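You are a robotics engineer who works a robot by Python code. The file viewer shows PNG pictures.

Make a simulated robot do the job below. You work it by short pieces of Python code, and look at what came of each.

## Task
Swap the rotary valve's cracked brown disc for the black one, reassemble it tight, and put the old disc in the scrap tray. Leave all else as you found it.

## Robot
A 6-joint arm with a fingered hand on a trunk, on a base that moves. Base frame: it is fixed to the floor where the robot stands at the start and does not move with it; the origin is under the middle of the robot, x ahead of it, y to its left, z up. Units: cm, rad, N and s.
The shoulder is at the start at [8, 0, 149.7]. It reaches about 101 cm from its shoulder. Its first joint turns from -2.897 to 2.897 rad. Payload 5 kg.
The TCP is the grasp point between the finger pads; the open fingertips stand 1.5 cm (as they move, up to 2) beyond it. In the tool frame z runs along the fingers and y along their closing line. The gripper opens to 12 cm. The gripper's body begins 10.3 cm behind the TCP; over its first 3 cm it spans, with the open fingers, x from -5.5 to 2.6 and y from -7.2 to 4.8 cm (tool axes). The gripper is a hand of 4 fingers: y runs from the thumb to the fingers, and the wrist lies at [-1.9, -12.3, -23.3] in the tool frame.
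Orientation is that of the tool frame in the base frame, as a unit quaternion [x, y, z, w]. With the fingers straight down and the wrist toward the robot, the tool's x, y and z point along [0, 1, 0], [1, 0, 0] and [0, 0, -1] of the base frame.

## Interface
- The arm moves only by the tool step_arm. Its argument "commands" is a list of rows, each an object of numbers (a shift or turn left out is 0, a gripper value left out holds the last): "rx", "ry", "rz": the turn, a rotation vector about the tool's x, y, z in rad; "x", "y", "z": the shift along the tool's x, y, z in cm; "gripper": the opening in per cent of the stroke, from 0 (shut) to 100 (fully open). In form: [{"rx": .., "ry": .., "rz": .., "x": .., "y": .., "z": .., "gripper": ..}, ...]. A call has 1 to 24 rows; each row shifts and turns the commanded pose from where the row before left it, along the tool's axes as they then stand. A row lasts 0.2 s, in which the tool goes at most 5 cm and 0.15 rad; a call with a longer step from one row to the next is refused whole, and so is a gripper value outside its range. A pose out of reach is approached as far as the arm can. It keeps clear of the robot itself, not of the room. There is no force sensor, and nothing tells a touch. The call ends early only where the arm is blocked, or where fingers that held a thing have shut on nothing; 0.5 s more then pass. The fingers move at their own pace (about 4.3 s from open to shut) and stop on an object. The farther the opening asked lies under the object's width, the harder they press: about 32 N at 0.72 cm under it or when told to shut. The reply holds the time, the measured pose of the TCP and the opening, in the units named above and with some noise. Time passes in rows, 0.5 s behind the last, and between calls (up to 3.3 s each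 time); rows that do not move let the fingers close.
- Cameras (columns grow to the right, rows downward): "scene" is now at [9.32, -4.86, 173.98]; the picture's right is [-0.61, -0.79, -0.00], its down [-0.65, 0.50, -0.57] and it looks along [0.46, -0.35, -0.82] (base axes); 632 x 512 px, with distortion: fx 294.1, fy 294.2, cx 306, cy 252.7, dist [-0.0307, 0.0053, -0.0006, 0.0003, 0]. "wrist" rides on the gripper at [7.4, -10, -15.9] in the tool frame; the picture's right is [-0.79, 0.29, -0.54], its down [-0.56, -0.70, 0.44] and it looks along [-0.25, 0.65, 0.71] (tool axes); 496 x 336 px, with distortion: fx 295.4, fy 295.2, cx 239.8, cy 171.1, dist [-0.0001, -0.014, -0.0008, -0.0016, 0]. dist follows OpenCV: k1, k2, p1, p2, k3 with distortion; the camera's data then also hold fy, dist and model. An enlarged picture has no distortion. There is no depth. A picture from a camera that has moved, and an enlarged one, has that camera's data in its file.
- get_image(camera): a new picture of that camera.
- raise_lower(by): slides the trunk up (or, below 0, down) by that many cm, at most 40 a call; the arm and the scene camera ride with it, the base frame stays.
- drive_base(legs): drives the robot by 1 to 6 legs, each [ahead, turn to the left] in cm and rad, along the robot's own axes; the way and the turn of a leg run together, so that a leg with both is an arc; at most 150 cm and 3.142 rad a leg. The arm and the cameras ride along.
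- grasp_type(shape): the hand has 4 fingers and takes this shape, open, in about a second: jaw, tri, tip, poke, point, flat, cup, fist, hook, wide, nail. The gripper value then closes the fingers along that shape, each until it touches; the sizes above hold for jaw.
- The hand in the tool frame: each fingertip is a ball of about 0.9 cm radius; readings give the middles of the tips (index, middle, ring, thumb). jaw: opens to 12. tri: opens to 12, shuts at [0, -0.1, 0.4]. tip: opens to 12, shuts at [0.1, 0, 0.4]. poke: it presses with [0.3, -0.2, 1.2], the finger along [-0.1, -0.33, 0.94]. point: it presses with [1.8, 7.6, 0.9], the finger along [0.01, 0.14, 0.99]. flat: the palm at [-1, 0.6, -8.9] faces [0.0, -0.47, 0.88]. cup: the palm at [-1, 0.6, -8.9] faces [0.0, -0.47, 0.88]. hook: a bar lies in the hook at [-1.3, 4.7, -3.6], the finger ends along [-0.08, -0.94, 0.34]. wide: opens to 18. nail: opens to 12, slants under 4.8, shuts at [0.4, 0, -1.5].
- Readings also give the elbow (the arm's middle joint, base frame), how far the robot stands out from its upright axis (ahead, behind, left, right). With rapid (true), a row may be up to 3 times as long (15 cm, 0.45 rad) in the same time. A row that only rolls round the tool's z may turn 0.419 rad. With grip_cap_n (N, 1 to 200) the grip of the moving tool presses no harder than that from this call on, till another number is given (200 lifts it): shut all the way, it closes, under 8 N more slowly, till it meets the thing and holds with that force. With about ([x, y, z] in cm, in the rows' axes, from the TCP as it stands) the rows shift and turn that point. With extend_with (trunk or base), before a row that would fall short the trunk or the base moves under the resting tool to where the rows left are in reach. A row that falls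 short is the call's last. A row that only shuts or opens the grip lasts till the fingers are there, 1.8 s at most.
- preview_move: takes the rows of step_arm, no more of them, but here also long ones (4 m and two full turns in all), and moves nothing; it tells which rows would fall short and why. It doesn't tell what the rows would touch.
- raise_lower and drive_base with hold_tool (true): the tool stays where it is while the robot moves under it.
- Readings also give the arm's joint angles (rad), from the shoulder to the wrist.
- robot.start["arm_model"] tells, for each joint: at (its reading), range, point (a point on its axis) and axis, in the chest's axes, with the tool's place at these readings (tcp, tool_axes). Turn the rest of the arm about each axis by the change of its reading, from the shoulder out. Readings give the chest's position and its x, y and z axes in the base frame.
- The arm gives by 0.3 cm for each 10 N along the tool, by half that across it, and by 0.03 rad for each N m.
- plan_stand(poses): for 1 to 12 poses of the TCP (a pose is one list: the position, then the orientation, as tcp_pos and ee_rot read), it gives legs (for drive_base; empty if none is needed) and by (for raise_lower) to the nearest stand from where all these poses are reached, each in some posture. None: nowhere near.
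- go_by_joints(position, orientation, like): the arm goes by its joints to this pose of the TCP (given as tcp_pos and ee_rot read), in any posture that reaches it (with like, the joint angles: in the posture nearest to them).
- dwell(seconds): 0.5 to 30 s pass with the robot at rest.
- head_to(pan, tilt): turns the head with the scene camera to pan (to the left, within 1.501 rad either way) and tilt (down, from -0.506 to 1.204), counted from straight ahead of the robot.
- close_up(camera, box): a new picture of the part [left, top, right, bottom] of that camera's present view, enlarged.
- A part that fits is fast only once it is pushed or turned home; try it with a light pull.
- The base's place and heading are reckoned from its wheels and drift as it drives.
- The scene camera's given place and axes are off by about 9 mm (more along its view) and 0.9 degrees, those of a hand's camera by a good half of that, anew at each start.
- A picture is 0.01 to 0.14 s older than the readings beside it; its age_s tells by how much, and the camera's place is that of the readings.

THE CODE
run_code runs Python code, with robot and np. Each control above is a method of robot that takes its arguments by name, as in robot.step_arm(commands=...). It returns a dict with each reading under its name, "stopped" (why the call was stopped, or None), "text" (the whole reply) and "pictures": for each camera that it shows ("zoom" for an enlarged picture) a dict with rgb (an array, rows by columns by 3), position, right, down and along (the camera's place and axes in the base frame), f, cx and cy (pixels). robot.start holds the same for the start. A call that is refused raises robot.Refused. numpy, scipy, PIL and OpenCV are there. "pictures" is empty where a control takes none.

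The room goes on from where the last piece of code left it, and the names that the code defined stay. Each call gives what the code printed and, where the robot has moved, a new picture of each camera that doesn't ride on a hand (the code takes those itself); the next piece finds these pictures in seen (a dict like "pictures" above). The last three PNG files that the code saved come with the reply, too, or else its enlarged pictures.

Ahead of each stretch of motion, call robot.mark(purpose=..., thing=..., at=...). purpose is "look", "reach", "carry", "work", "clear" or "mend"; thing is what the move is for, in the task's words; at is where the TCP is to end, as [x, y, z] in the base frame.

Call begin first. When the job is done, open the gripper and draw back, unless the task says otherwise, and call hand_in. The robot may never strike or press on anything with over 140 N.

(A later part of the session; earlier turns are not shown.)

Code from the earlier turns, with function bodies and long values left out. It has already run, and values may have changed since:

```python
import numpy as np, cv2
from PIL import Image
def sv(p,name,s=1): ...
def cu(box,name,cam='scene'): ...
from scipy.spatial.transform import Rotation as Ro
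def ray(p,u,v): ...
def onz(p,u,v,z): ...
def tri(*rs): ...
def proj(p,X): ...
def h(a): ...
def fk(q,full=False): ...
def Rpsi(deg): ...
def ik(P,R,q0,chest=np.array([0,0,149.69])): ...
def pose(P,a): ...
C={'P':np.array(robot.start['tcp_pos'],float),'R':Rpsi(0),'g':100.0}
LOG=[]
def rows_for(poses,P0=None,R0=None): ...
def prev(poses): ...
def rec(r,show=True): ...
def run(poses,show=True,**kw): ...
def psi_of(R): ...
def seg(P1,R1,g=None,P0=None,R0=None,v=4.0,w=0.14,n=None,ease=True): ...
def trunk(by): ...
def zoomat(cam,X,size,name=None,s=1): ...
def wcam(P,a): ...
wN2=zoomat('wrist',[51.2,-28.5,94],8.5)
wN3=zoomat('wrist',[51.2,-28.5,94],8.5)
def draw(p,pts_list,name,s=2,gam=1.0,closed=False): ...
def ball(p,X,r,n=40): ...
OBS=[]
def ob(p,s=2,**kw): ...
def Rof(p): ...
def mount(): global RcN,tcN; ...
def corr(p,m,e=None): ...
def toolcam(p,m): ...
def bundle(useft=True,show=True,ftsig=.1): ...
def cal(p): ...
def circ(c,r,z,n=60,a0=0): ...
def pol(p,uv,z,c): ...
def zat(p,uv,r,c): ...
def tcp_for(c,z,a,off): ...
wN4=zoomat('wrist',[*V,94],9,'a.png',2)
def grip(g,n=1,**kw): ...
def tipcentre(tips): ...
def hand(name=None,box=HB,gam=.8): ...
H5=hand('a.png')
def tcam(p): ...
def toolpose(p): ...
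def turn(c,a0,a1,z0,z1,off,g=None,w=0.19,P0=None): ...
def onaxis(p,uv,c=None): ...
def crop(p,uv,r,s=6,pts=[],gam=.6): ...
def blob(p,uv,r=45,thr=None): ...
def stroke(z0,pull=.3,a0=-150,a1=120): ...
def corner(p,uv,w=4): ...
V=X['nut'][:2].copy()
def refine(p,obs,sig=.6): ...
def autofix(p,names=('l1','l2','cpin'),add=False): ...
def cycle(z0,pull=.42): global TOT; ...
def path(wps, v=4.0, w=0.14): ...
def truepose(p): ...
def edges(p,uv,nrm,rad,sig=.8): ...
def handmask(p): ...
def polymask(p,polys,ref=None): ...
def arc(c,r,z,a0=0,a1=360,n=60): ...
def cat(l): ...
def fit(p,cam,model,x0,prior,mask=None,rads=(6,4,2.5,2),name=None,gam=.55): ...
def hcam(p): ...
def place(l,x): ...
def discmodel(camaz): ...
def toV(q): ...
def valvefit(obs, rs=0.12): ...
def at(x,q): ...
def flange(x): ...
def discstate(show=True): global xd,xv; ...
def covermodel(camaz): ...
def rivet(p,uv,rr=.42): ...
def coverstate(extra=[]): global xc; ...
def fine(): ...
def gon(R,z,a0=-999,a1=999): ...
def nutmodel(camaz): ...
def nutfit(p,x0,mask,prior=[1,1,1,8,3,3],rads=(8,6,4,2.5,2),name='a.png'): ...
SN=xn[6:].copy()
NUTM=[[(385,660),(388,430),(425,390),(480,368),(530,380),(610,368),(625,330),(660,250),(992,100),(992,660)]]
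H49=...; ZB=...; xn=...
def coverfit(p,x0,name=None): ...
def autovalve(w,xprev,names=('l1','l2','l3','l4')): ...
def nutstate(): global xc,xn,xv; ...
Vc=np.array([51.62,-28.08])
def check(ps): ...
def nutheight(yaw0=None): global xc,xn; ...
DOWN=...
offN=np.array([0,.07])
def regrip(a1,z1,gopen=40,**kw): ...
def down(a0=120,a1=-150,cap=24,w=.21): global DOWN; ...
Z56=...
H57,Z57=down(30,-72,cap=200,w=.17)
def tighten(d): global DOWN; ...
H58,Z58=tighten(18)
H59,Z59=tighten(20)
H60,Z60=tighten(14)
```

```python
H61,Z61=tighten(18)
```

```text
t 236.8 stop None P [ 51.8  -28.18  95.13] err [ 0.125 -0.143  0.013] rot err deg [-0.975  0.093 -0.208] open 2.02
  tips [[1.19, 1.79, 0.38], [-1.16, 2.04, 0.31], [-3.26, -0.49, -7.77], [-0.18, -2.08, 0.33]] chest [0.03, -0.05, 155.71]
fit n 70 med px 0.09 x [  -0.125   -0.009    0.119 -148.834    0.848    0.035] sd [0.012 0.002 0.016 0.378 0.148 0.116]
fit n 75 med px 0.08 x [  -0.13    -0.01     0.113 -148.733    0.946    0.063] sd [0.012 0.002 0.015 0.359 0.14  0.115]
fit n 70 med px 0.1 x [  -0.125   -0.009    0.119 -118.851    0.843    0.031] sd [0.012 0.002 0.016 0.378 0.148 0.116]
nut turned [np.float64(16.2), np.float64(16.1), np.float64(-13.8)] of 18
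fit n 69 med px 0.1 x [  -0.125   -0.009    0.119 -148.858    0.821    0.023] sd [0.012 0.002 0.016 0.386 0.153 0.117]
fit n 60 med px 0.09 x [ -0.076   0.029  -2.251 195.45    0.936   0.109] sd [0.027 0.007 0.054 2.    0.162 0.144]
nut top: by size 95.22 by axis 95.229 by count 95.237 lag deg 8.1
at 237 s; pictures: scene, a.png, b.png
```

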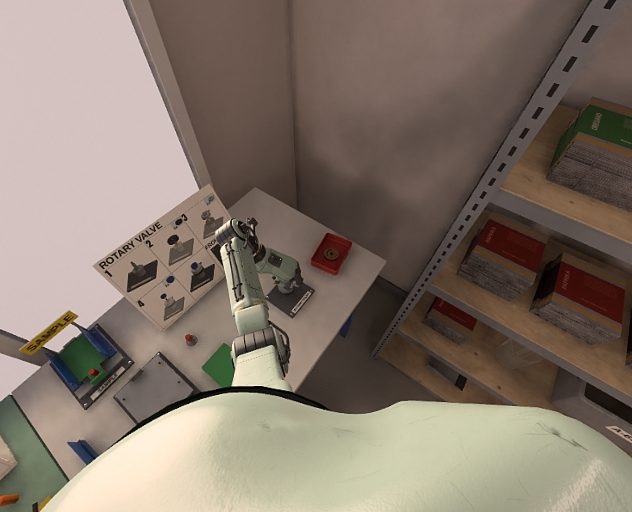

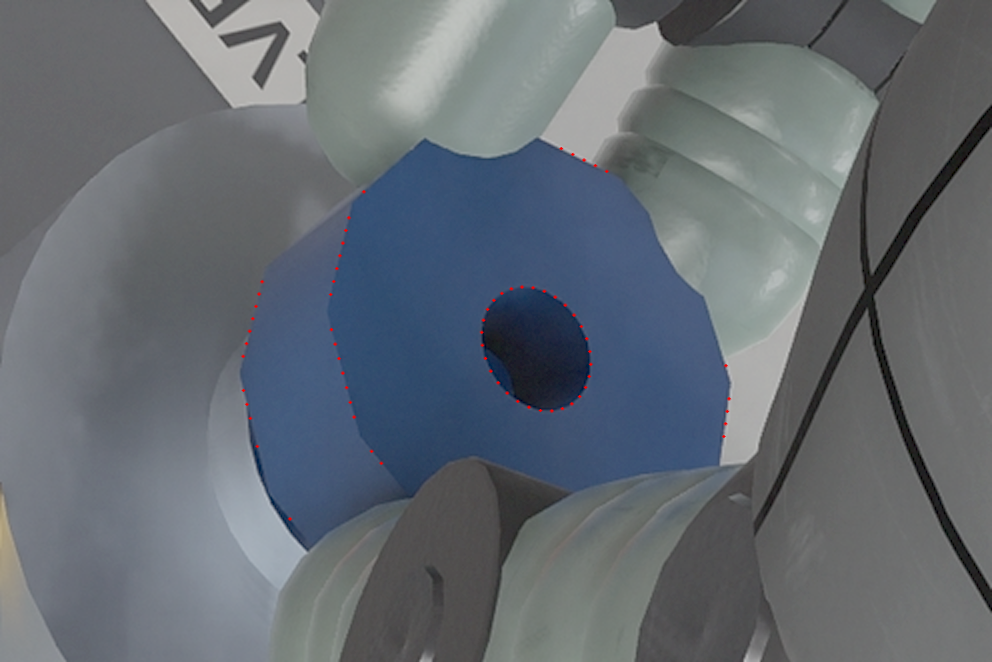

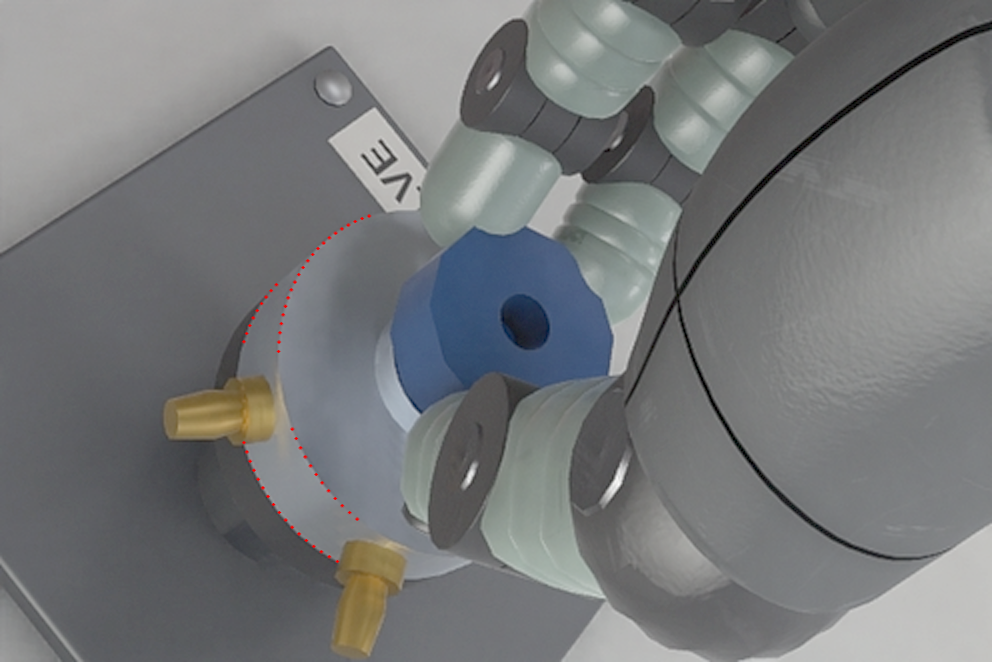

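```python
def depth(p,x,name=None):
    cam=hcam(p);az=psi_of(LOG[p['k']]['Rc'])+143.5
    m=np.ones(p['rgb'].shape[:2],np.uint8)
    q=proj(cam,place([arc((0,0),SN[0]-.05,0,n=40)],x)[0]);cv2.fillPoly(m,[np.round(q).astype(np.int32)],0)
    return fit(p,cam,lambda d:place([arc((0,0),.3,d[0],n=80)],x),[-.82],np.array([.3]),m,rads=(3,2,1.5),name=name)[0]
outs=[]
m4=polymask(wN4,[[(360,660),(365,470),(470,395),(520,405),(610,375),(645,350),(992,100),(992,660)]])
for p,y,m in ((wN4,-134.6,m4),(H5,-135,None),(Z57,-86.6,None),(Z59,-119.5,None),(Z60,-132.6,None),(Z61,-148.9,None),(H61,-148.9,None)):
    if m is None: m=polymask(p,NUTM,H49)|handmask(p)
    uv=(proj(hcam(p),np.array([0,0,.15]))[0]+.25)*2
    c=onz(hcam(p),*h(blob(p,uv,p['f']/10)),.14)
    x=nutfit(p,[*c,y,.4,0],m,[1,1,.3,8,.5,.5],name=None);d=depth(p,x);print('==> depth',round(d,3))
    uv=(proj(hcam(p),x[:3])[0]+.25)*2
    outs.append(cv2.resize(crop(p,uv,p['f']/18,s=8,pts=[proj(hcam(p),place([arc((0,0),.3,-.83,n=24)],x)[0])],gam=.4),(300,300)))
Image.fromarray(np.vstack([np.hstack(outs[:4]),np.hstack(outs[3:])])).save('a.png')
```

```text
fit n 140 med px 0.05 x [   0.03     0.044    0.185 -134.607    0.139   -0.378] sd [0.012 0.006 0.017 0.438 0.184 0.153]
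fit n 1 med px 0.0 x [-0.858] sd [0.023]
==> depth -0.858
fit n 76 med px 0.07 x [   0.026   -0.011    0.189 -134.183    0.337   -0.337] sd [0.022 0.013 0.033 0.779 0.306 0.207]
fit n 2 med px 0.02 x [-0.871] sd [0.018]
==> depth -0.871
fit n 80 med px 0.07 x [  0.078  -0.161   0.114 -86.62    0.473   0.193] sd [0.003 0.012 0.016 0.351 0.13  0.135]
fit n 10 med px 0.06 x [-0.801] sd [0.004]
==> depth -0.801
fit n 67 med px 0.08 x [  -0.102   -0.065    0.118 -119.52     0.792    0.197] sd [0.01  0.008 0.016 0.381 0.164 0.112]
fit n 13 med px 0.04 x [-0.79] sd [0.003]
==> depth -0.79
fit n 71 med px 0.07 x [  -0.113   -0.048    0.118 -132.612    0.805    0.181] sd [0.011 0.006 0.016 0.378 0.162 0.109]
fit n 13 med px 0.05 x [-0.785] sd [0.003]
==> depth -0.785
fit n 70 med px 0.08 x [  -0.124   -0.009    0.121 -148.858    0.933    0.001] sd [0.012 0.002 0.016 0.373 0.16  0.122]
fit n 14 med px 0.07 x [-0.781] sd [0.003]
==> depth -0.781
fit n 72 med px 0.08 x [  -0.109   -0.014    0.133 -148.821    0.901   -0.053] sd [0.028 0.005 0.036 0.851 0.3   0.245]
fit n 2 med px 0.42 x [-0.849] sd [0.029]
==> depth -0.849
at 237 s; pictures: a.png
```

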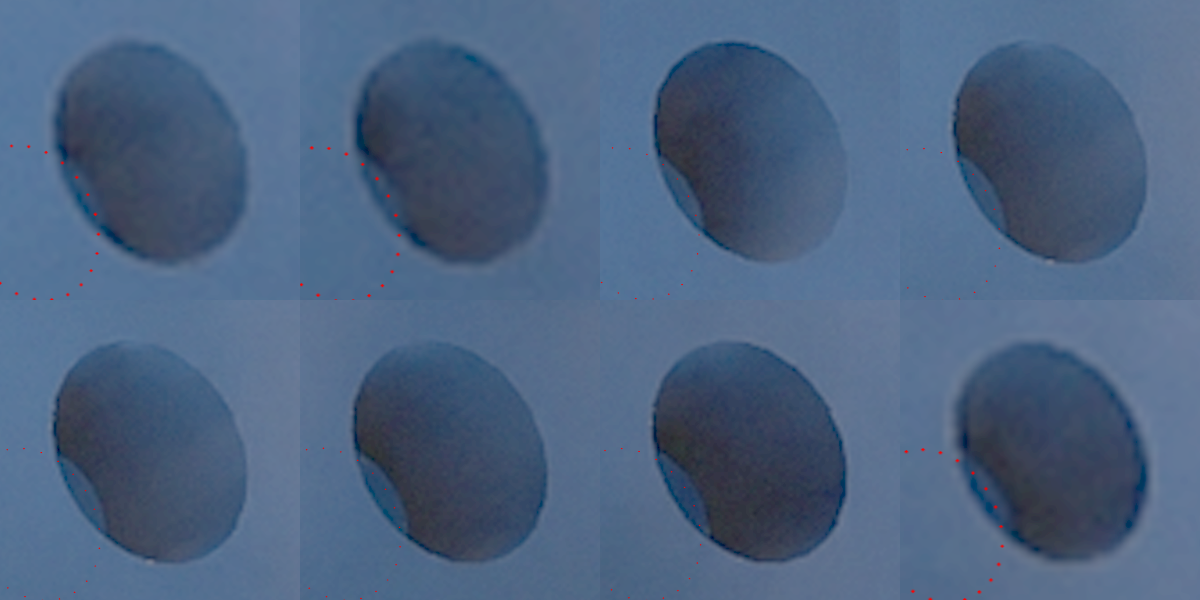

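```python
if check(turn(Vc,-142,-156,C['P'][2],C['P'][2],offN,w=.11)): H62,Z62=tighten(14)
```

```text
4 every row is in reach
t 238.1 stop None P [ 51.99 -28.25  95.13] err [ 0.306 -0.198  0.018] rot err deg [-1.018  0.115 -0.014] open 1.97
  tips [[1.19, 1.79, 0.38], [-1.16, 2.04, 0.31], [-3.26, -0.49, -7.77], [-0.18, -2.08, 0.33]] chest [0.03, -0.05, 155.71]
fit n 67 med px 0.07 x [  -0.125    0.074    0.118 -160.852    0.745   -0.114] sd [0.013 0.002 0.017 0.391 0.145 0.134]
fit n 72 med px 0.09 x [  -0.127    0.075    0.114 -160.765    0.81    -0.113] sd [0.013 0.002 0.017 0.364 0.13  0.134]
fit n 72 med px 0.09 x [  -0.127    0.075    0.114 -160.757    0.81    -0.113] sd [0.013 0.002 0.017 0.364 0.13  0.134]
nut turned [np.float64(12.0), np.float64(11.9), np.float64(11.9)] of 14
fit n 72 med px 0.08 x [  -0.126    0.075    0.116 -160.817    0.792   -0.118] sd [0.013 0.002 0.017 0.363 0.13  0.133]
fit n 68 med px 0.07 x [ -0.088   0.11   -2.286 195.45    0.852  -0.074] sd [0.023 0.003 0.046 2.    0.153 0.141]
nut top: by size 95.253 by axis 95.246 by count 95.232 lag deg 10.2
at 238 s; pictures: scene, a.png, b.png
```

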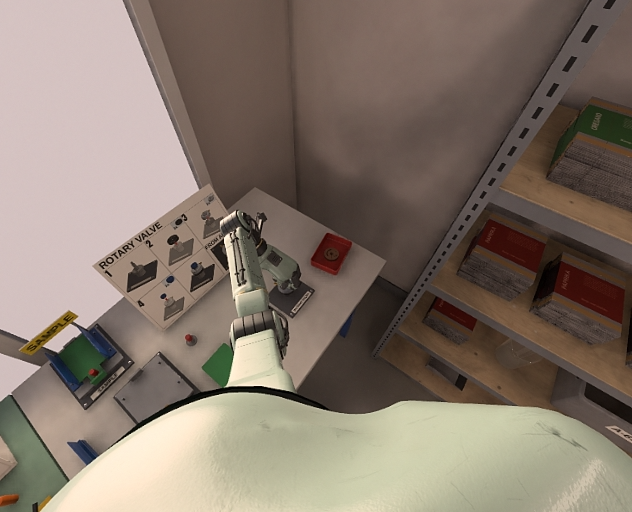

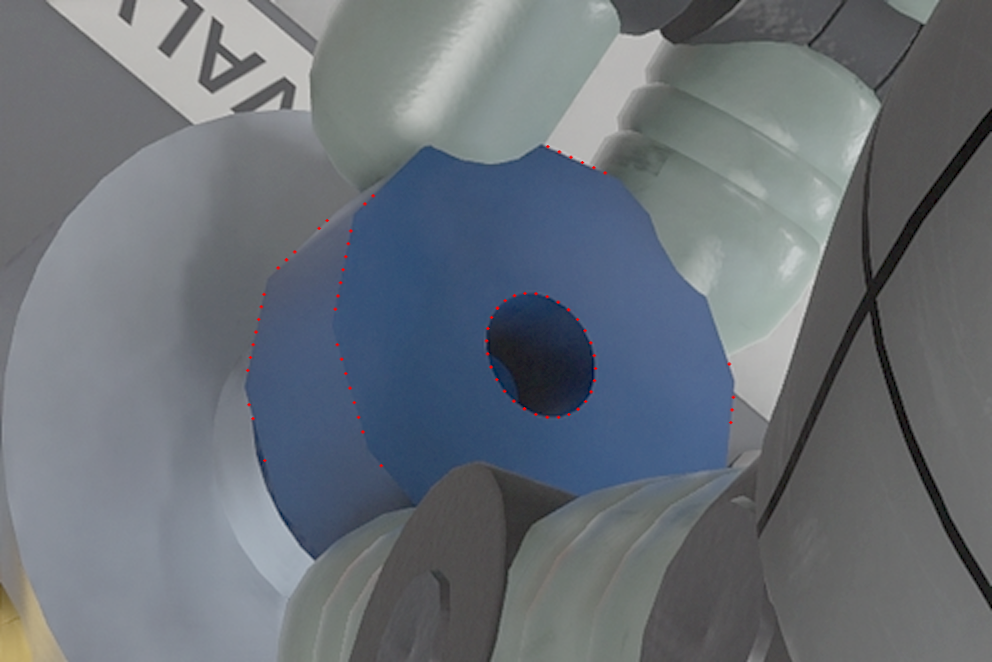

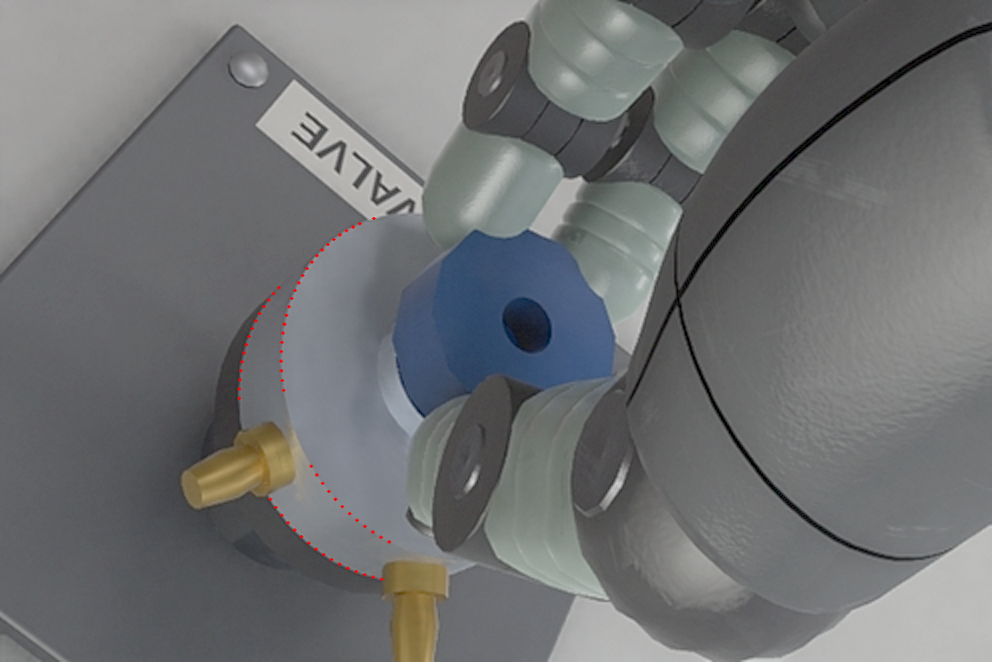

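```python
print('depth',depth(Z62,xn))
r=grip(40);Z63=hand(None,ZB);H63=hand('b.png')
c=onz(hcam(Z63),*h(blob(Z63,(530,335),150)),.12)
xn=nutfit(Z63,[*c,xn[3],.8,0],None,[1,1,.3,12,.4,.4],rads=(10,8,6,4,2.5,2));print('depth',depth(Z63,xn))
```

```text
fit n 13 med px 0.04 x [-0.778] sd [0.003]
depth -0.7775654198374737
t 239.6 stop None P [ 51.61 -28.22  94.95] err [-0.074 -0.168 -0.162] rot err deg [-0.48   0.312 -0.427] open 4.8
  tips [[1.2, 3.28, 0.48], [-1.15, 3.32, 0.46], [-3.31, -0.82, -6.6], [-0.06, -3.58, 0.38]] chest [-0.09, -0.01, 155.7]
fit n 139 med px 0.08 x [   0.115    0.027    0.261 -159.831    0.512   -0.388] sd [0.006 0.001 0.009 0.224 0.091 0.079]
fit n 13 med px 0.06 x [-0.791] sd [0.003]
depth -0.7912498776720415
at 240 s; pictures: scene, b.png, a.png
```

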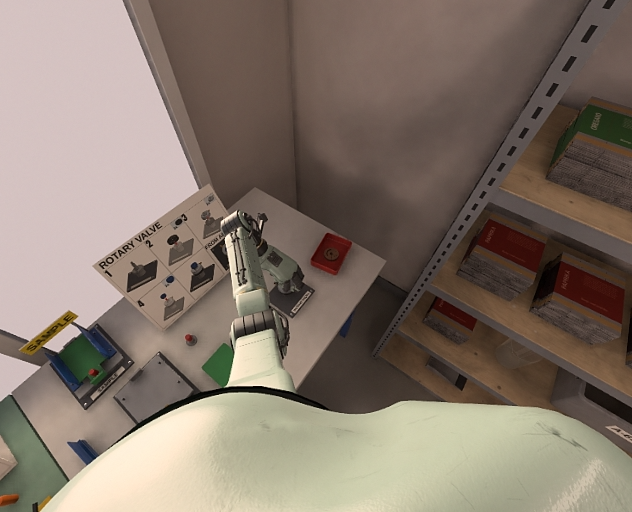

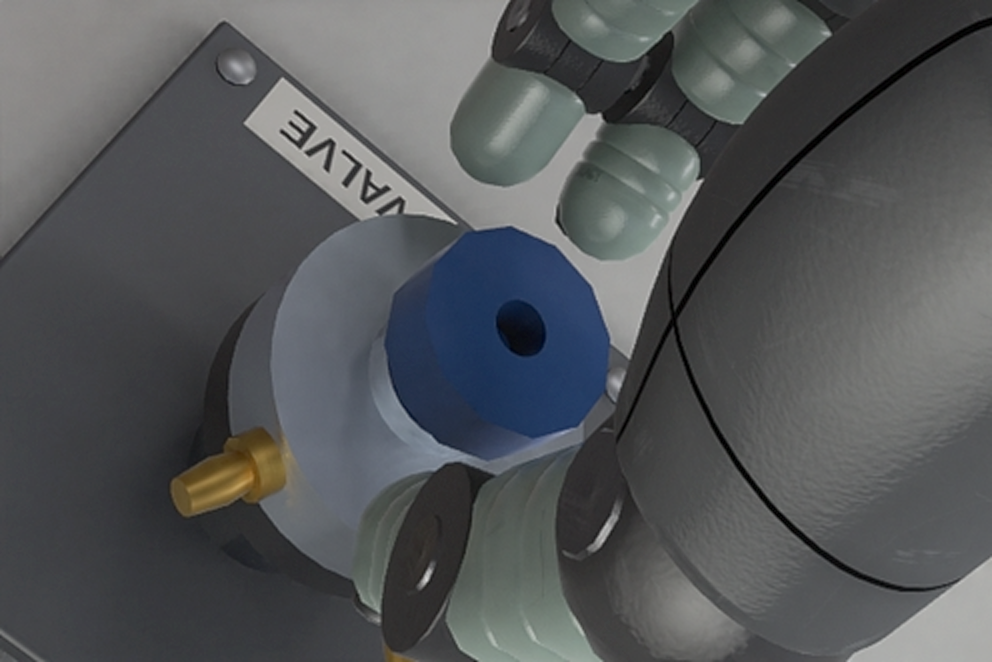

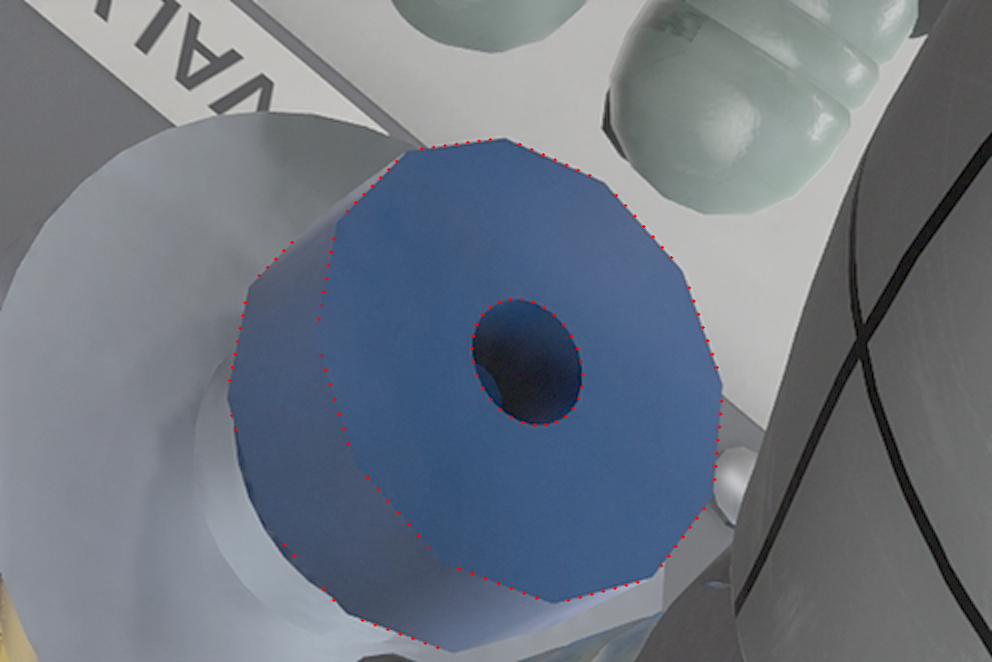

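```python
import io,contextlib
def quiet(f,*a,**k):
    with contextlib.redirect_stdout(io.StringIO()): return f(*a,**k)
def both(p,y,tilt):
    m=polymask(p,NUTM,H49)|handmask(p)
    uv=(proj(hcam(p),np.array([0,0,.15]))[0]+.25)*2
    c=onz(hcam(p),*h(blob(p,uv,p['f']/10)),.14)
    x=quiet(nutfit,p,[*c,y,*tilt],m,[1,1,.3,8,.02,.02],name=None);d=quiet(depth,p,x)
    return x,d
def tilt_of(p):
    L=LOG[p['k']];return -np.degrees((Ro.from_matrix(L['R']@L['Rc'].T).as_rotvec()+Ro.from_matrix(toolpose(p)[1]@L['Rc'].T).as_rotvec())/2)
for n,p,y in (('56',Z56,-162.4),('57',Z57,-86.6),('58',Z58,-103.5),('59',Z59,-119.5),('60',Z60,-132.6),('61',Z61,-148.9),('62',Z62,-160.8),('63',Z63,-159.8),('63b',hand(None,[200,198,283,254]),-159.8),('63c',hand(None,[203,197,286,253]),-159.8)):
    t=tilt_of(p);x,d=both(p,y,t[:2]);print(n,x,'world yaw',round(x[3]-t[2],1),'depth',round(d,4))
for n,p,y in (('first',wN4,-134.6),('first',H5,-134.6),('62',H62,-160.8),('63',H63,-159.8)):
    t=tilt_of(p);x,d=both(p,y,t[:2]);print(n,round(d,3))
for p in (wN2,wN3):
    t=tilt_of(p);L=LOG[p['k']];c=onz(hcam(p),*[o[2] for o in OBS if o[0] is p and o[1]=='nut'][0],95.25-L['P'][2])
    x=nutfit(p,[*c,15.5,*t[:2]],handmask(p)|(polymask(p,[[(460,660),(470,430),(600,350),(992,350),(992,660)]]) if p is wN3 else 0),[1,1,.3,8,.05,.05],name=None);print('first, steep view',depth(p,x,'a.png' if p is wN2 else 'b.png'))
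```

```text
56 [  -0.128    0.098    0.253 -162.417    0.772    0.241] world yaw -163.1 depth -0.8401
57 [  0.077  -0.166   0.109 -86.654   0.439   0.357] world yaw -87.2 depth -0.803
58 [   0.008   -0.134    0.107 -103.548    0.525    0.394] world yaw -104.1 depth -0.7969
59 [  -0.108   -0.069    0.11  -119.489    0.709    0.281] world yaw -119.8 depth -0.7919
60 [  -0.119   -0.051    0.109 -132.605    0.778    0.289] world yaw -133.2 depth -0.7872
61 [  -0.12    -0.009    0.125 -148.872    0.98    -0.051] world yaw -149.2 depth -0.7794
62 [  -0.127    0.074    0.115 -160.844    0.966   -0.121] world yaw -160.9 depth -0.7787
63 [   0.106    0.028    0.249 -159.901    0.525   -0.289] world yaw -160.4 depth -0.7936
63b [   0.103    0.029    0.243 -159.826    0.523   -0.29 ] world yaw -160.3 depth -0.7941
63c [   0.104    0.029    0.244 -159.839    0.522   -0.29 ] world yaw -160.3 depth -0.795
first -0.861
first -0.855
numpy/_core/fromnumeric.py:3860: RuntimeWarning: Mean of empty slice.
  return _methods._mean(a, axis=axis, dtype=dtype,
numpy/_core/_methods.py:144: RuntimeWarning: invalid value encountered in scalar divide
  ret = ret.dtype.type(ret / rcount)
62 -0.82
63 -0.852
fit n 143 med px 0.08 x [ 5.74   4.717 -8.251 15.465  0.05  -0.279] sd [0.005 0.006 0.019 0.351 0.048 0.049]
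fit n 35 med px 0.12 x [-0.814] sd [0.007]
first, steep view -0.8137369775867052
fit n 127 med px 0.07 x [ 0.523  0.564 -4.241 15.361  0.109  0.046] sd [0.011 0.003 0.02  0.414 0.049 0.048]
fit n 26 med px 0.1 x [-0.788] sd [0.006]
first, steep view -0.7882229516254027
at 240 s; pictures: a.png, b.png
```

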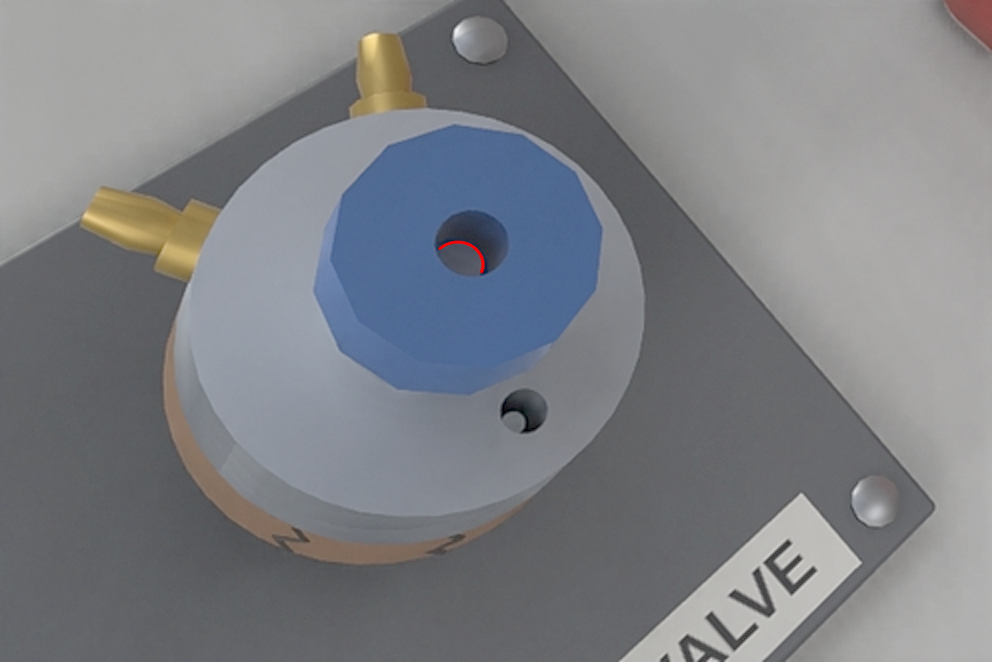

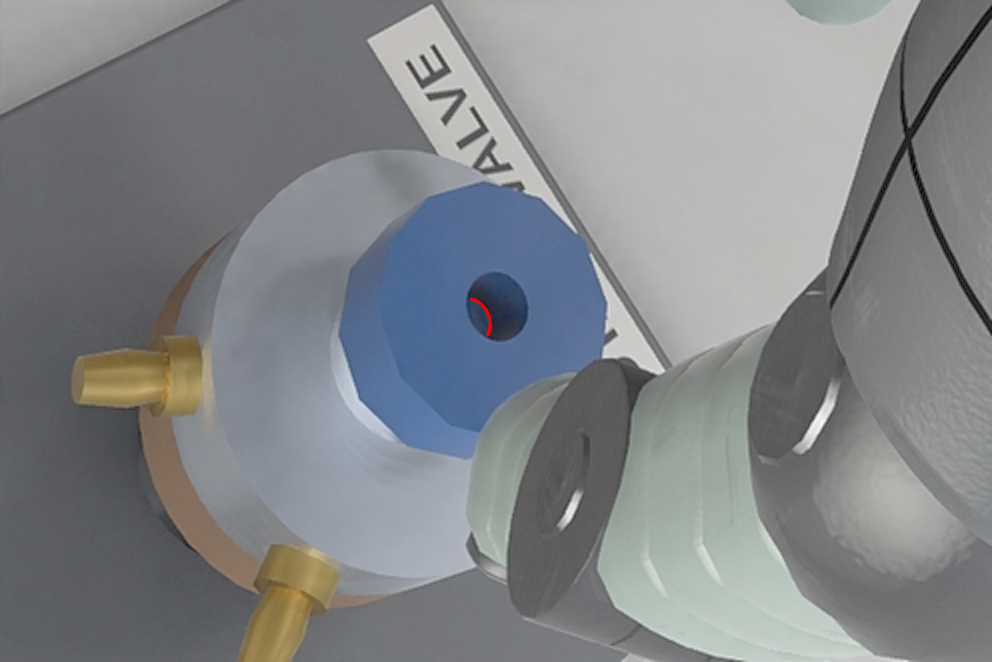

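```python
P0=C['P'].copy()
ps=path([(P0+[0,0,1.2],-147,2,None),([51.25,-28.6,99.5],-133,3,None)])
if check(ps):
    robot.mark(purpose='clear',thing='blue nut of the rotary valve',at=[33,-46,108])
    r=run(ps)
    for sz in (8.5,8.5,5):
        p=zoomat('wrist',[51.2,-28.5,94] if sz>6 else [*V,94.8],sz);t=tilt_of(p);L=LOG[-1]
        uv=(proj(hcam(p),np.r_[V,95.25]-L['P'])[0]+.25)*2;c=onz(hcam(p),*h(blob(p,uv,p['f']/12)),95.25-L['P'][2])
        x=nutfit(p,[*c,20,*t[:2]],handmask(p)|polymask(p,[[(460,660),(470,410),(600,330),(992,330),(992,660)]],wN3),[1,1,.3,8,.05,.05],name=None);print('depth now',depth(p,x),'yaw',x[3]-t[2])
        if sz>6: draw(p,[],'a.png',gam=.7)
    s64=zoomat('scene',[*V,92],16,'b.png',2)
```

```text
rows [2, 3] 5
5 every row is in reach
t 241.1 stop None P [ 51.24 -28.67  99.52] err [-0.01 -0.07  0.02] rot err deg [-0.149 -0.065 -0.582] open 4.81
  tips [[1.2, 3.28, 0.48], [-1.15, 3.32, 0.46], [-3.25, -0.8, -6.52], [-0.04, -3.4, 0.28]] chest [-0.07, -0.01, 155.7]
fit n 124 med px 0.08 x [ 0.454  0.562 -4.236 20.159  0.147  0.007] sd [0.011 0.003 0.02  0.42  0.049 0.048]
fit n 25 med px 0.12 x [-0.785] sd [0.006]
depth now -0.7846349971071862 yaw 19.60354284361217
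fit n 124 med px 0.07 x [ 0.455  0.562 -4.234 20.201  0.145  0.008] sd [0.011 0.003 0.02  0.416 0.049 0.048]
fit n 25 med px 0.12 x [-0.785] sd [0.006]
depth now -0.785420767944281 yaw 19.644848629229184
fit n 125 med px 0.09 x [ 0.45   0.564 -4.234 20.303  0.147 -0.013] sd [0.007 0.002 0.012 0.254 0.047 0.044]
fit n 23 med px 0.28 x [-0.78] sd [0.004]
depth now -0.779910166448675 yaw 19.747148211628897
at 241 s; pictures: scene, a.png, b.png
```

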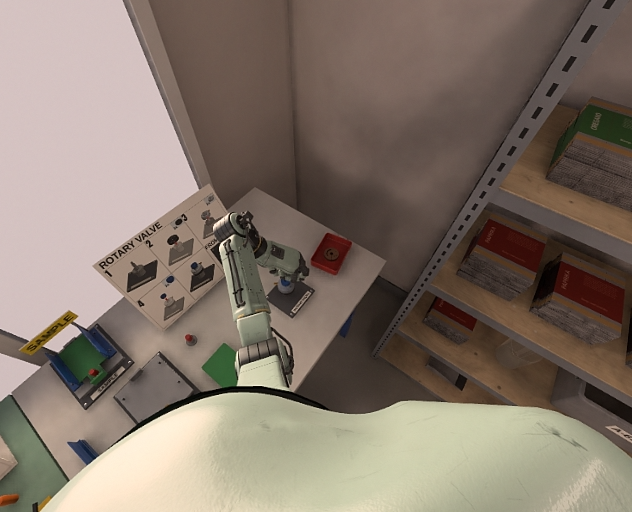

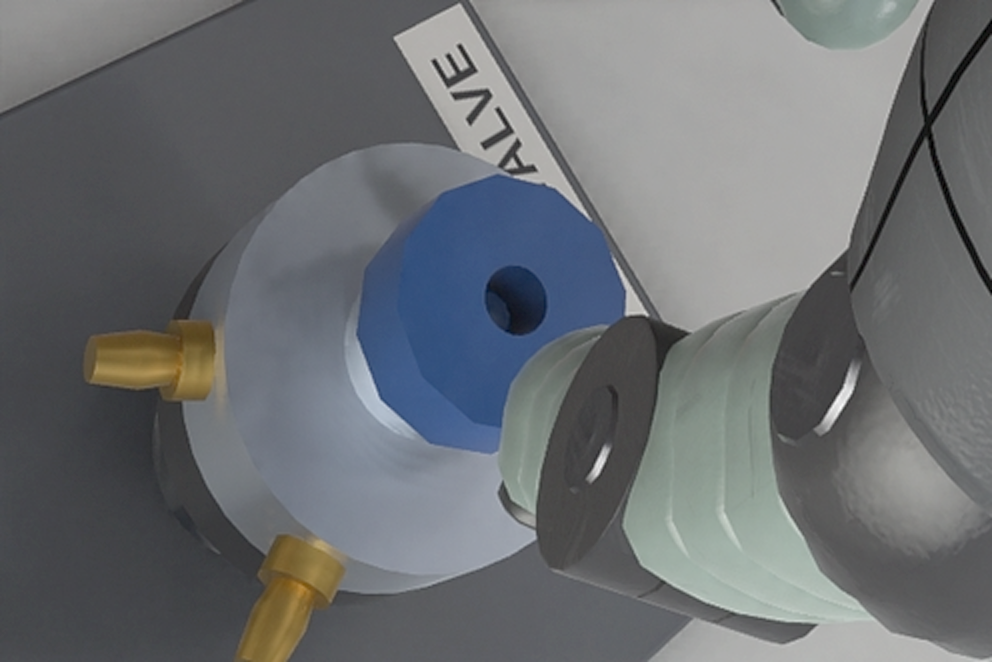

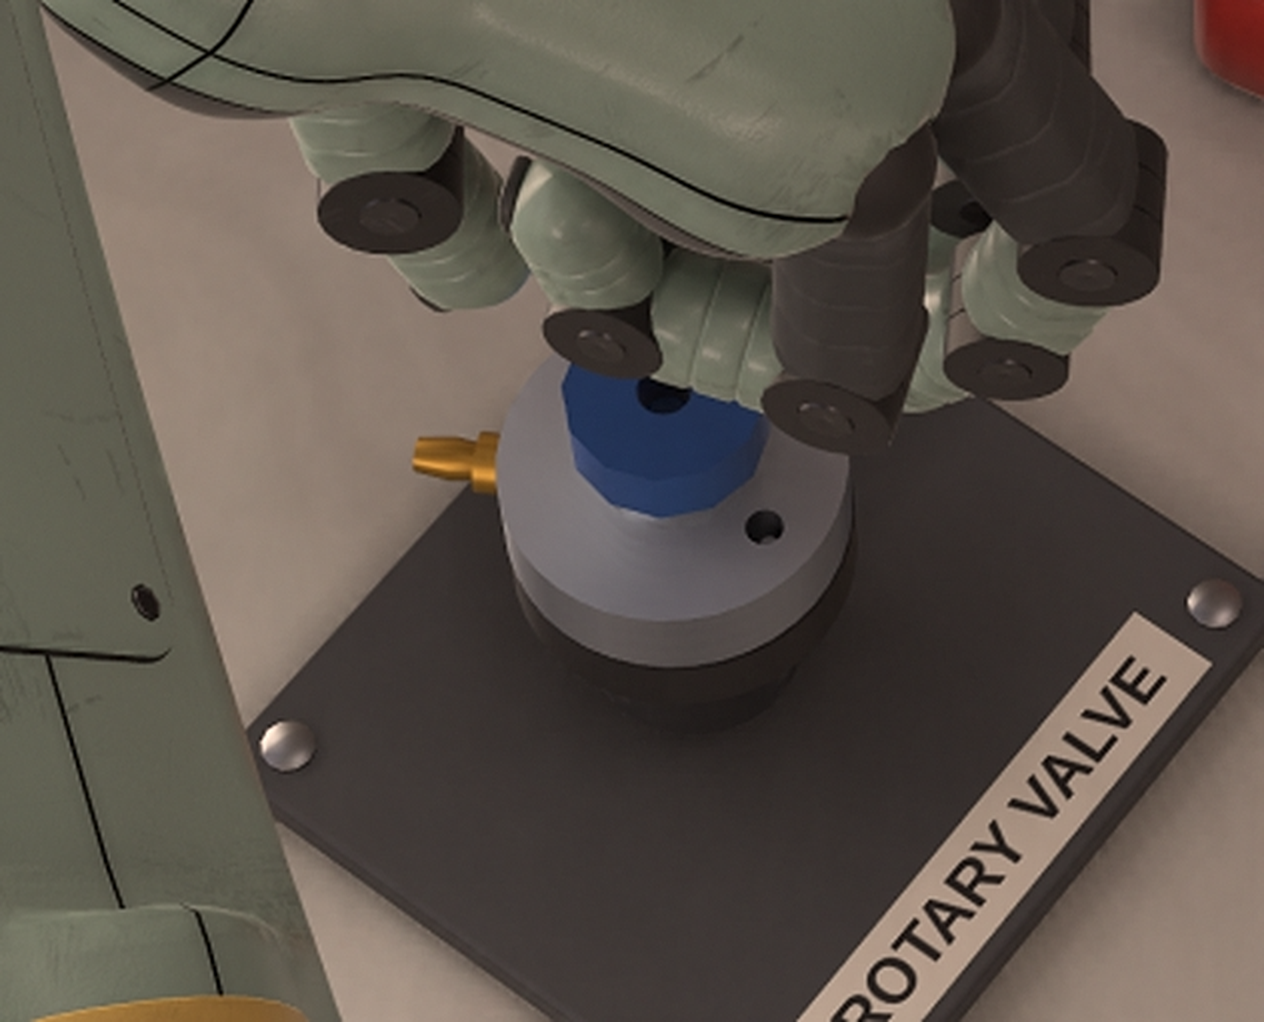

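```python
ps=path([([48,-32,103],-95,5,100),([30,-48,108],-25,9,100)])
if check(ps):
    robot.mark(purpose='clear',thing='rotary valve',at=[30,-48,108])
    r=run(ps)
    sE=zoomat('scene',[*V,91],20,'a.png',2);sT2=zoomat('scene',[54,-52,88],20,'b.png',2);wE=zoomat('wrist',[*V,91],14,'c.png',2)
```

```text
rows [6, 11] 17
17 every row is in reach
t 244.9 stop None P [ 29.89 -47.87 108.05] err [-0.11  0.13  0.05] rot err deg [-0.317  0.07  -0.418] open 11.5
  tips [[1.04, 6.92, 0.4], [-1.09, 6.95, 0.44], [-3.25, -0.8, -6.52], [-0.01, -6.97, 0.18]] chest [-0.09, -0.02, 155.7]
at 245 s; pictures: scene, a.png, b.png, c.png
```

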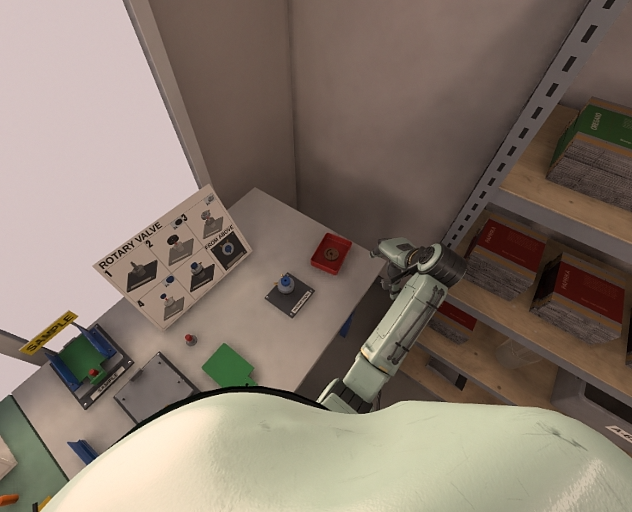

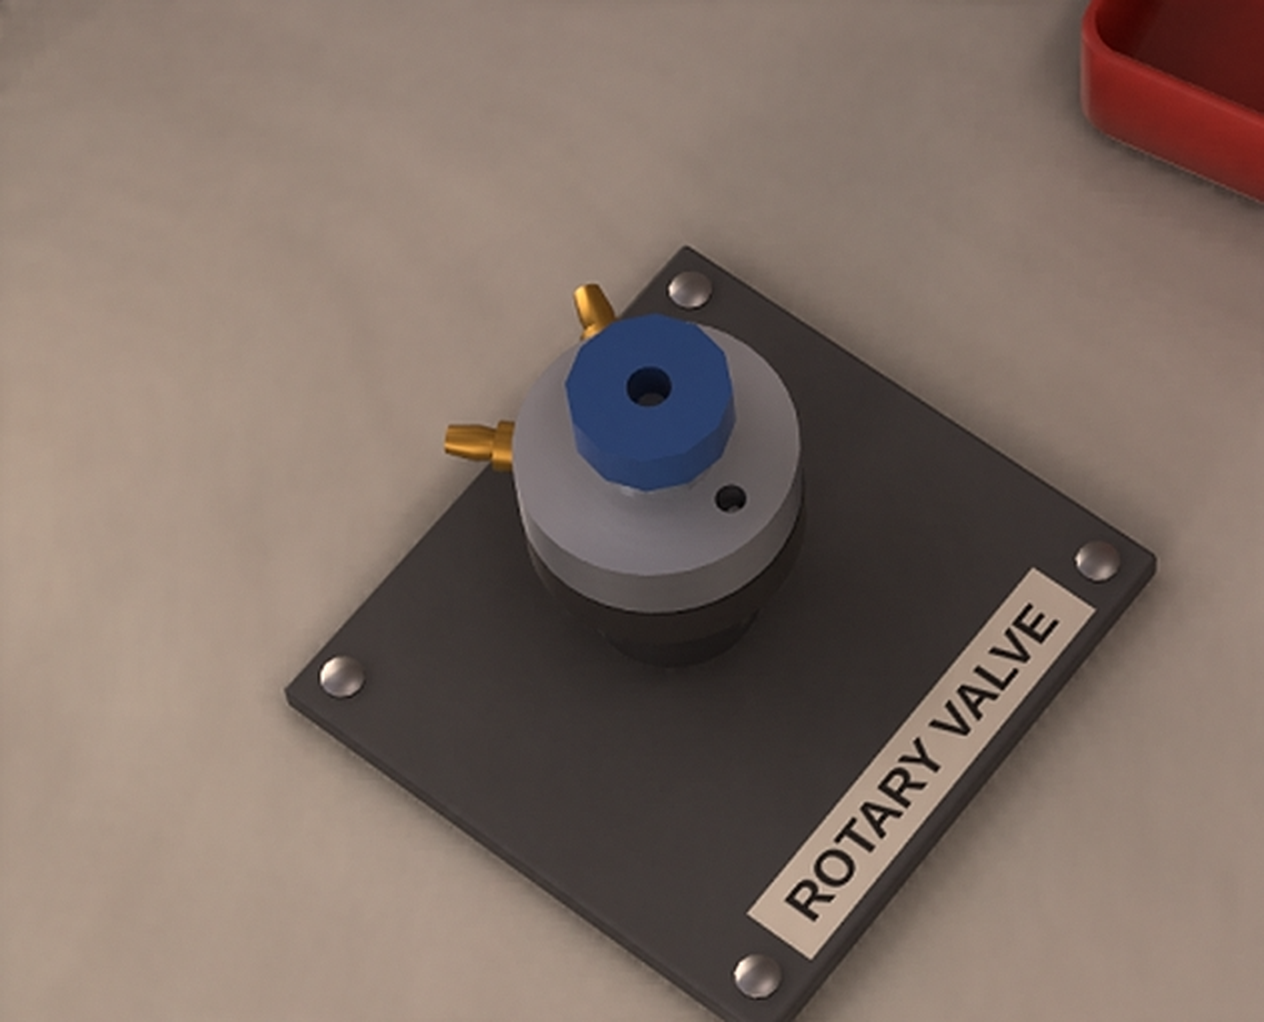

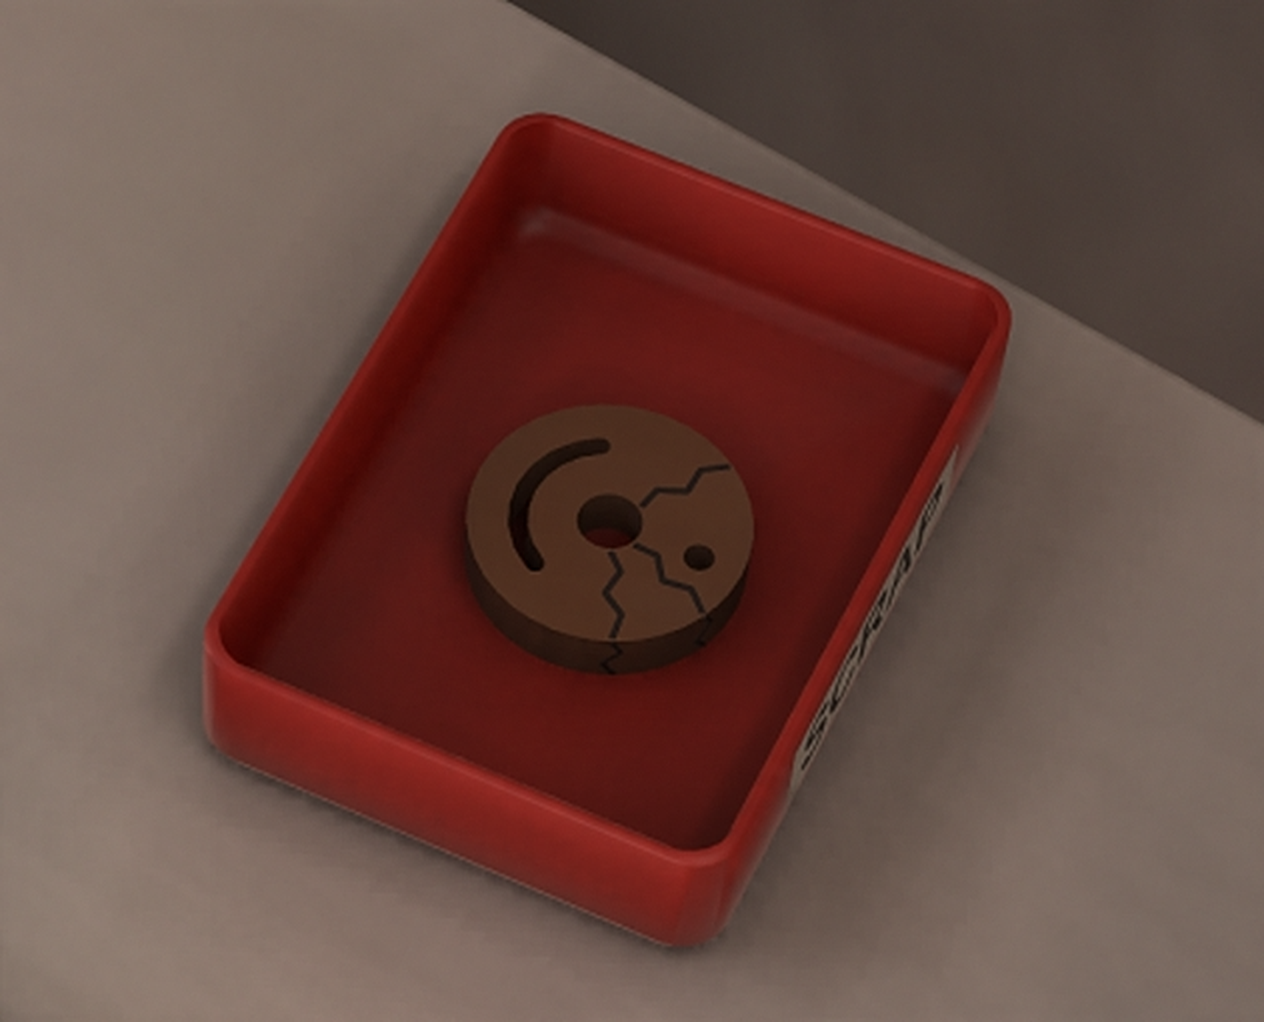

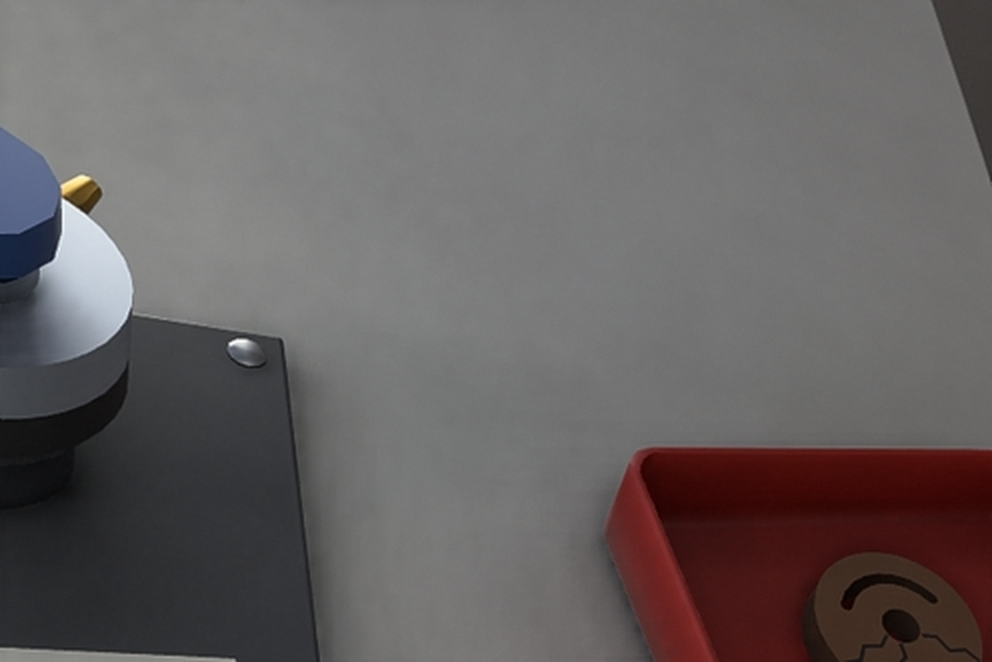

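Request:
hand_in()

```text
Handed in.
```

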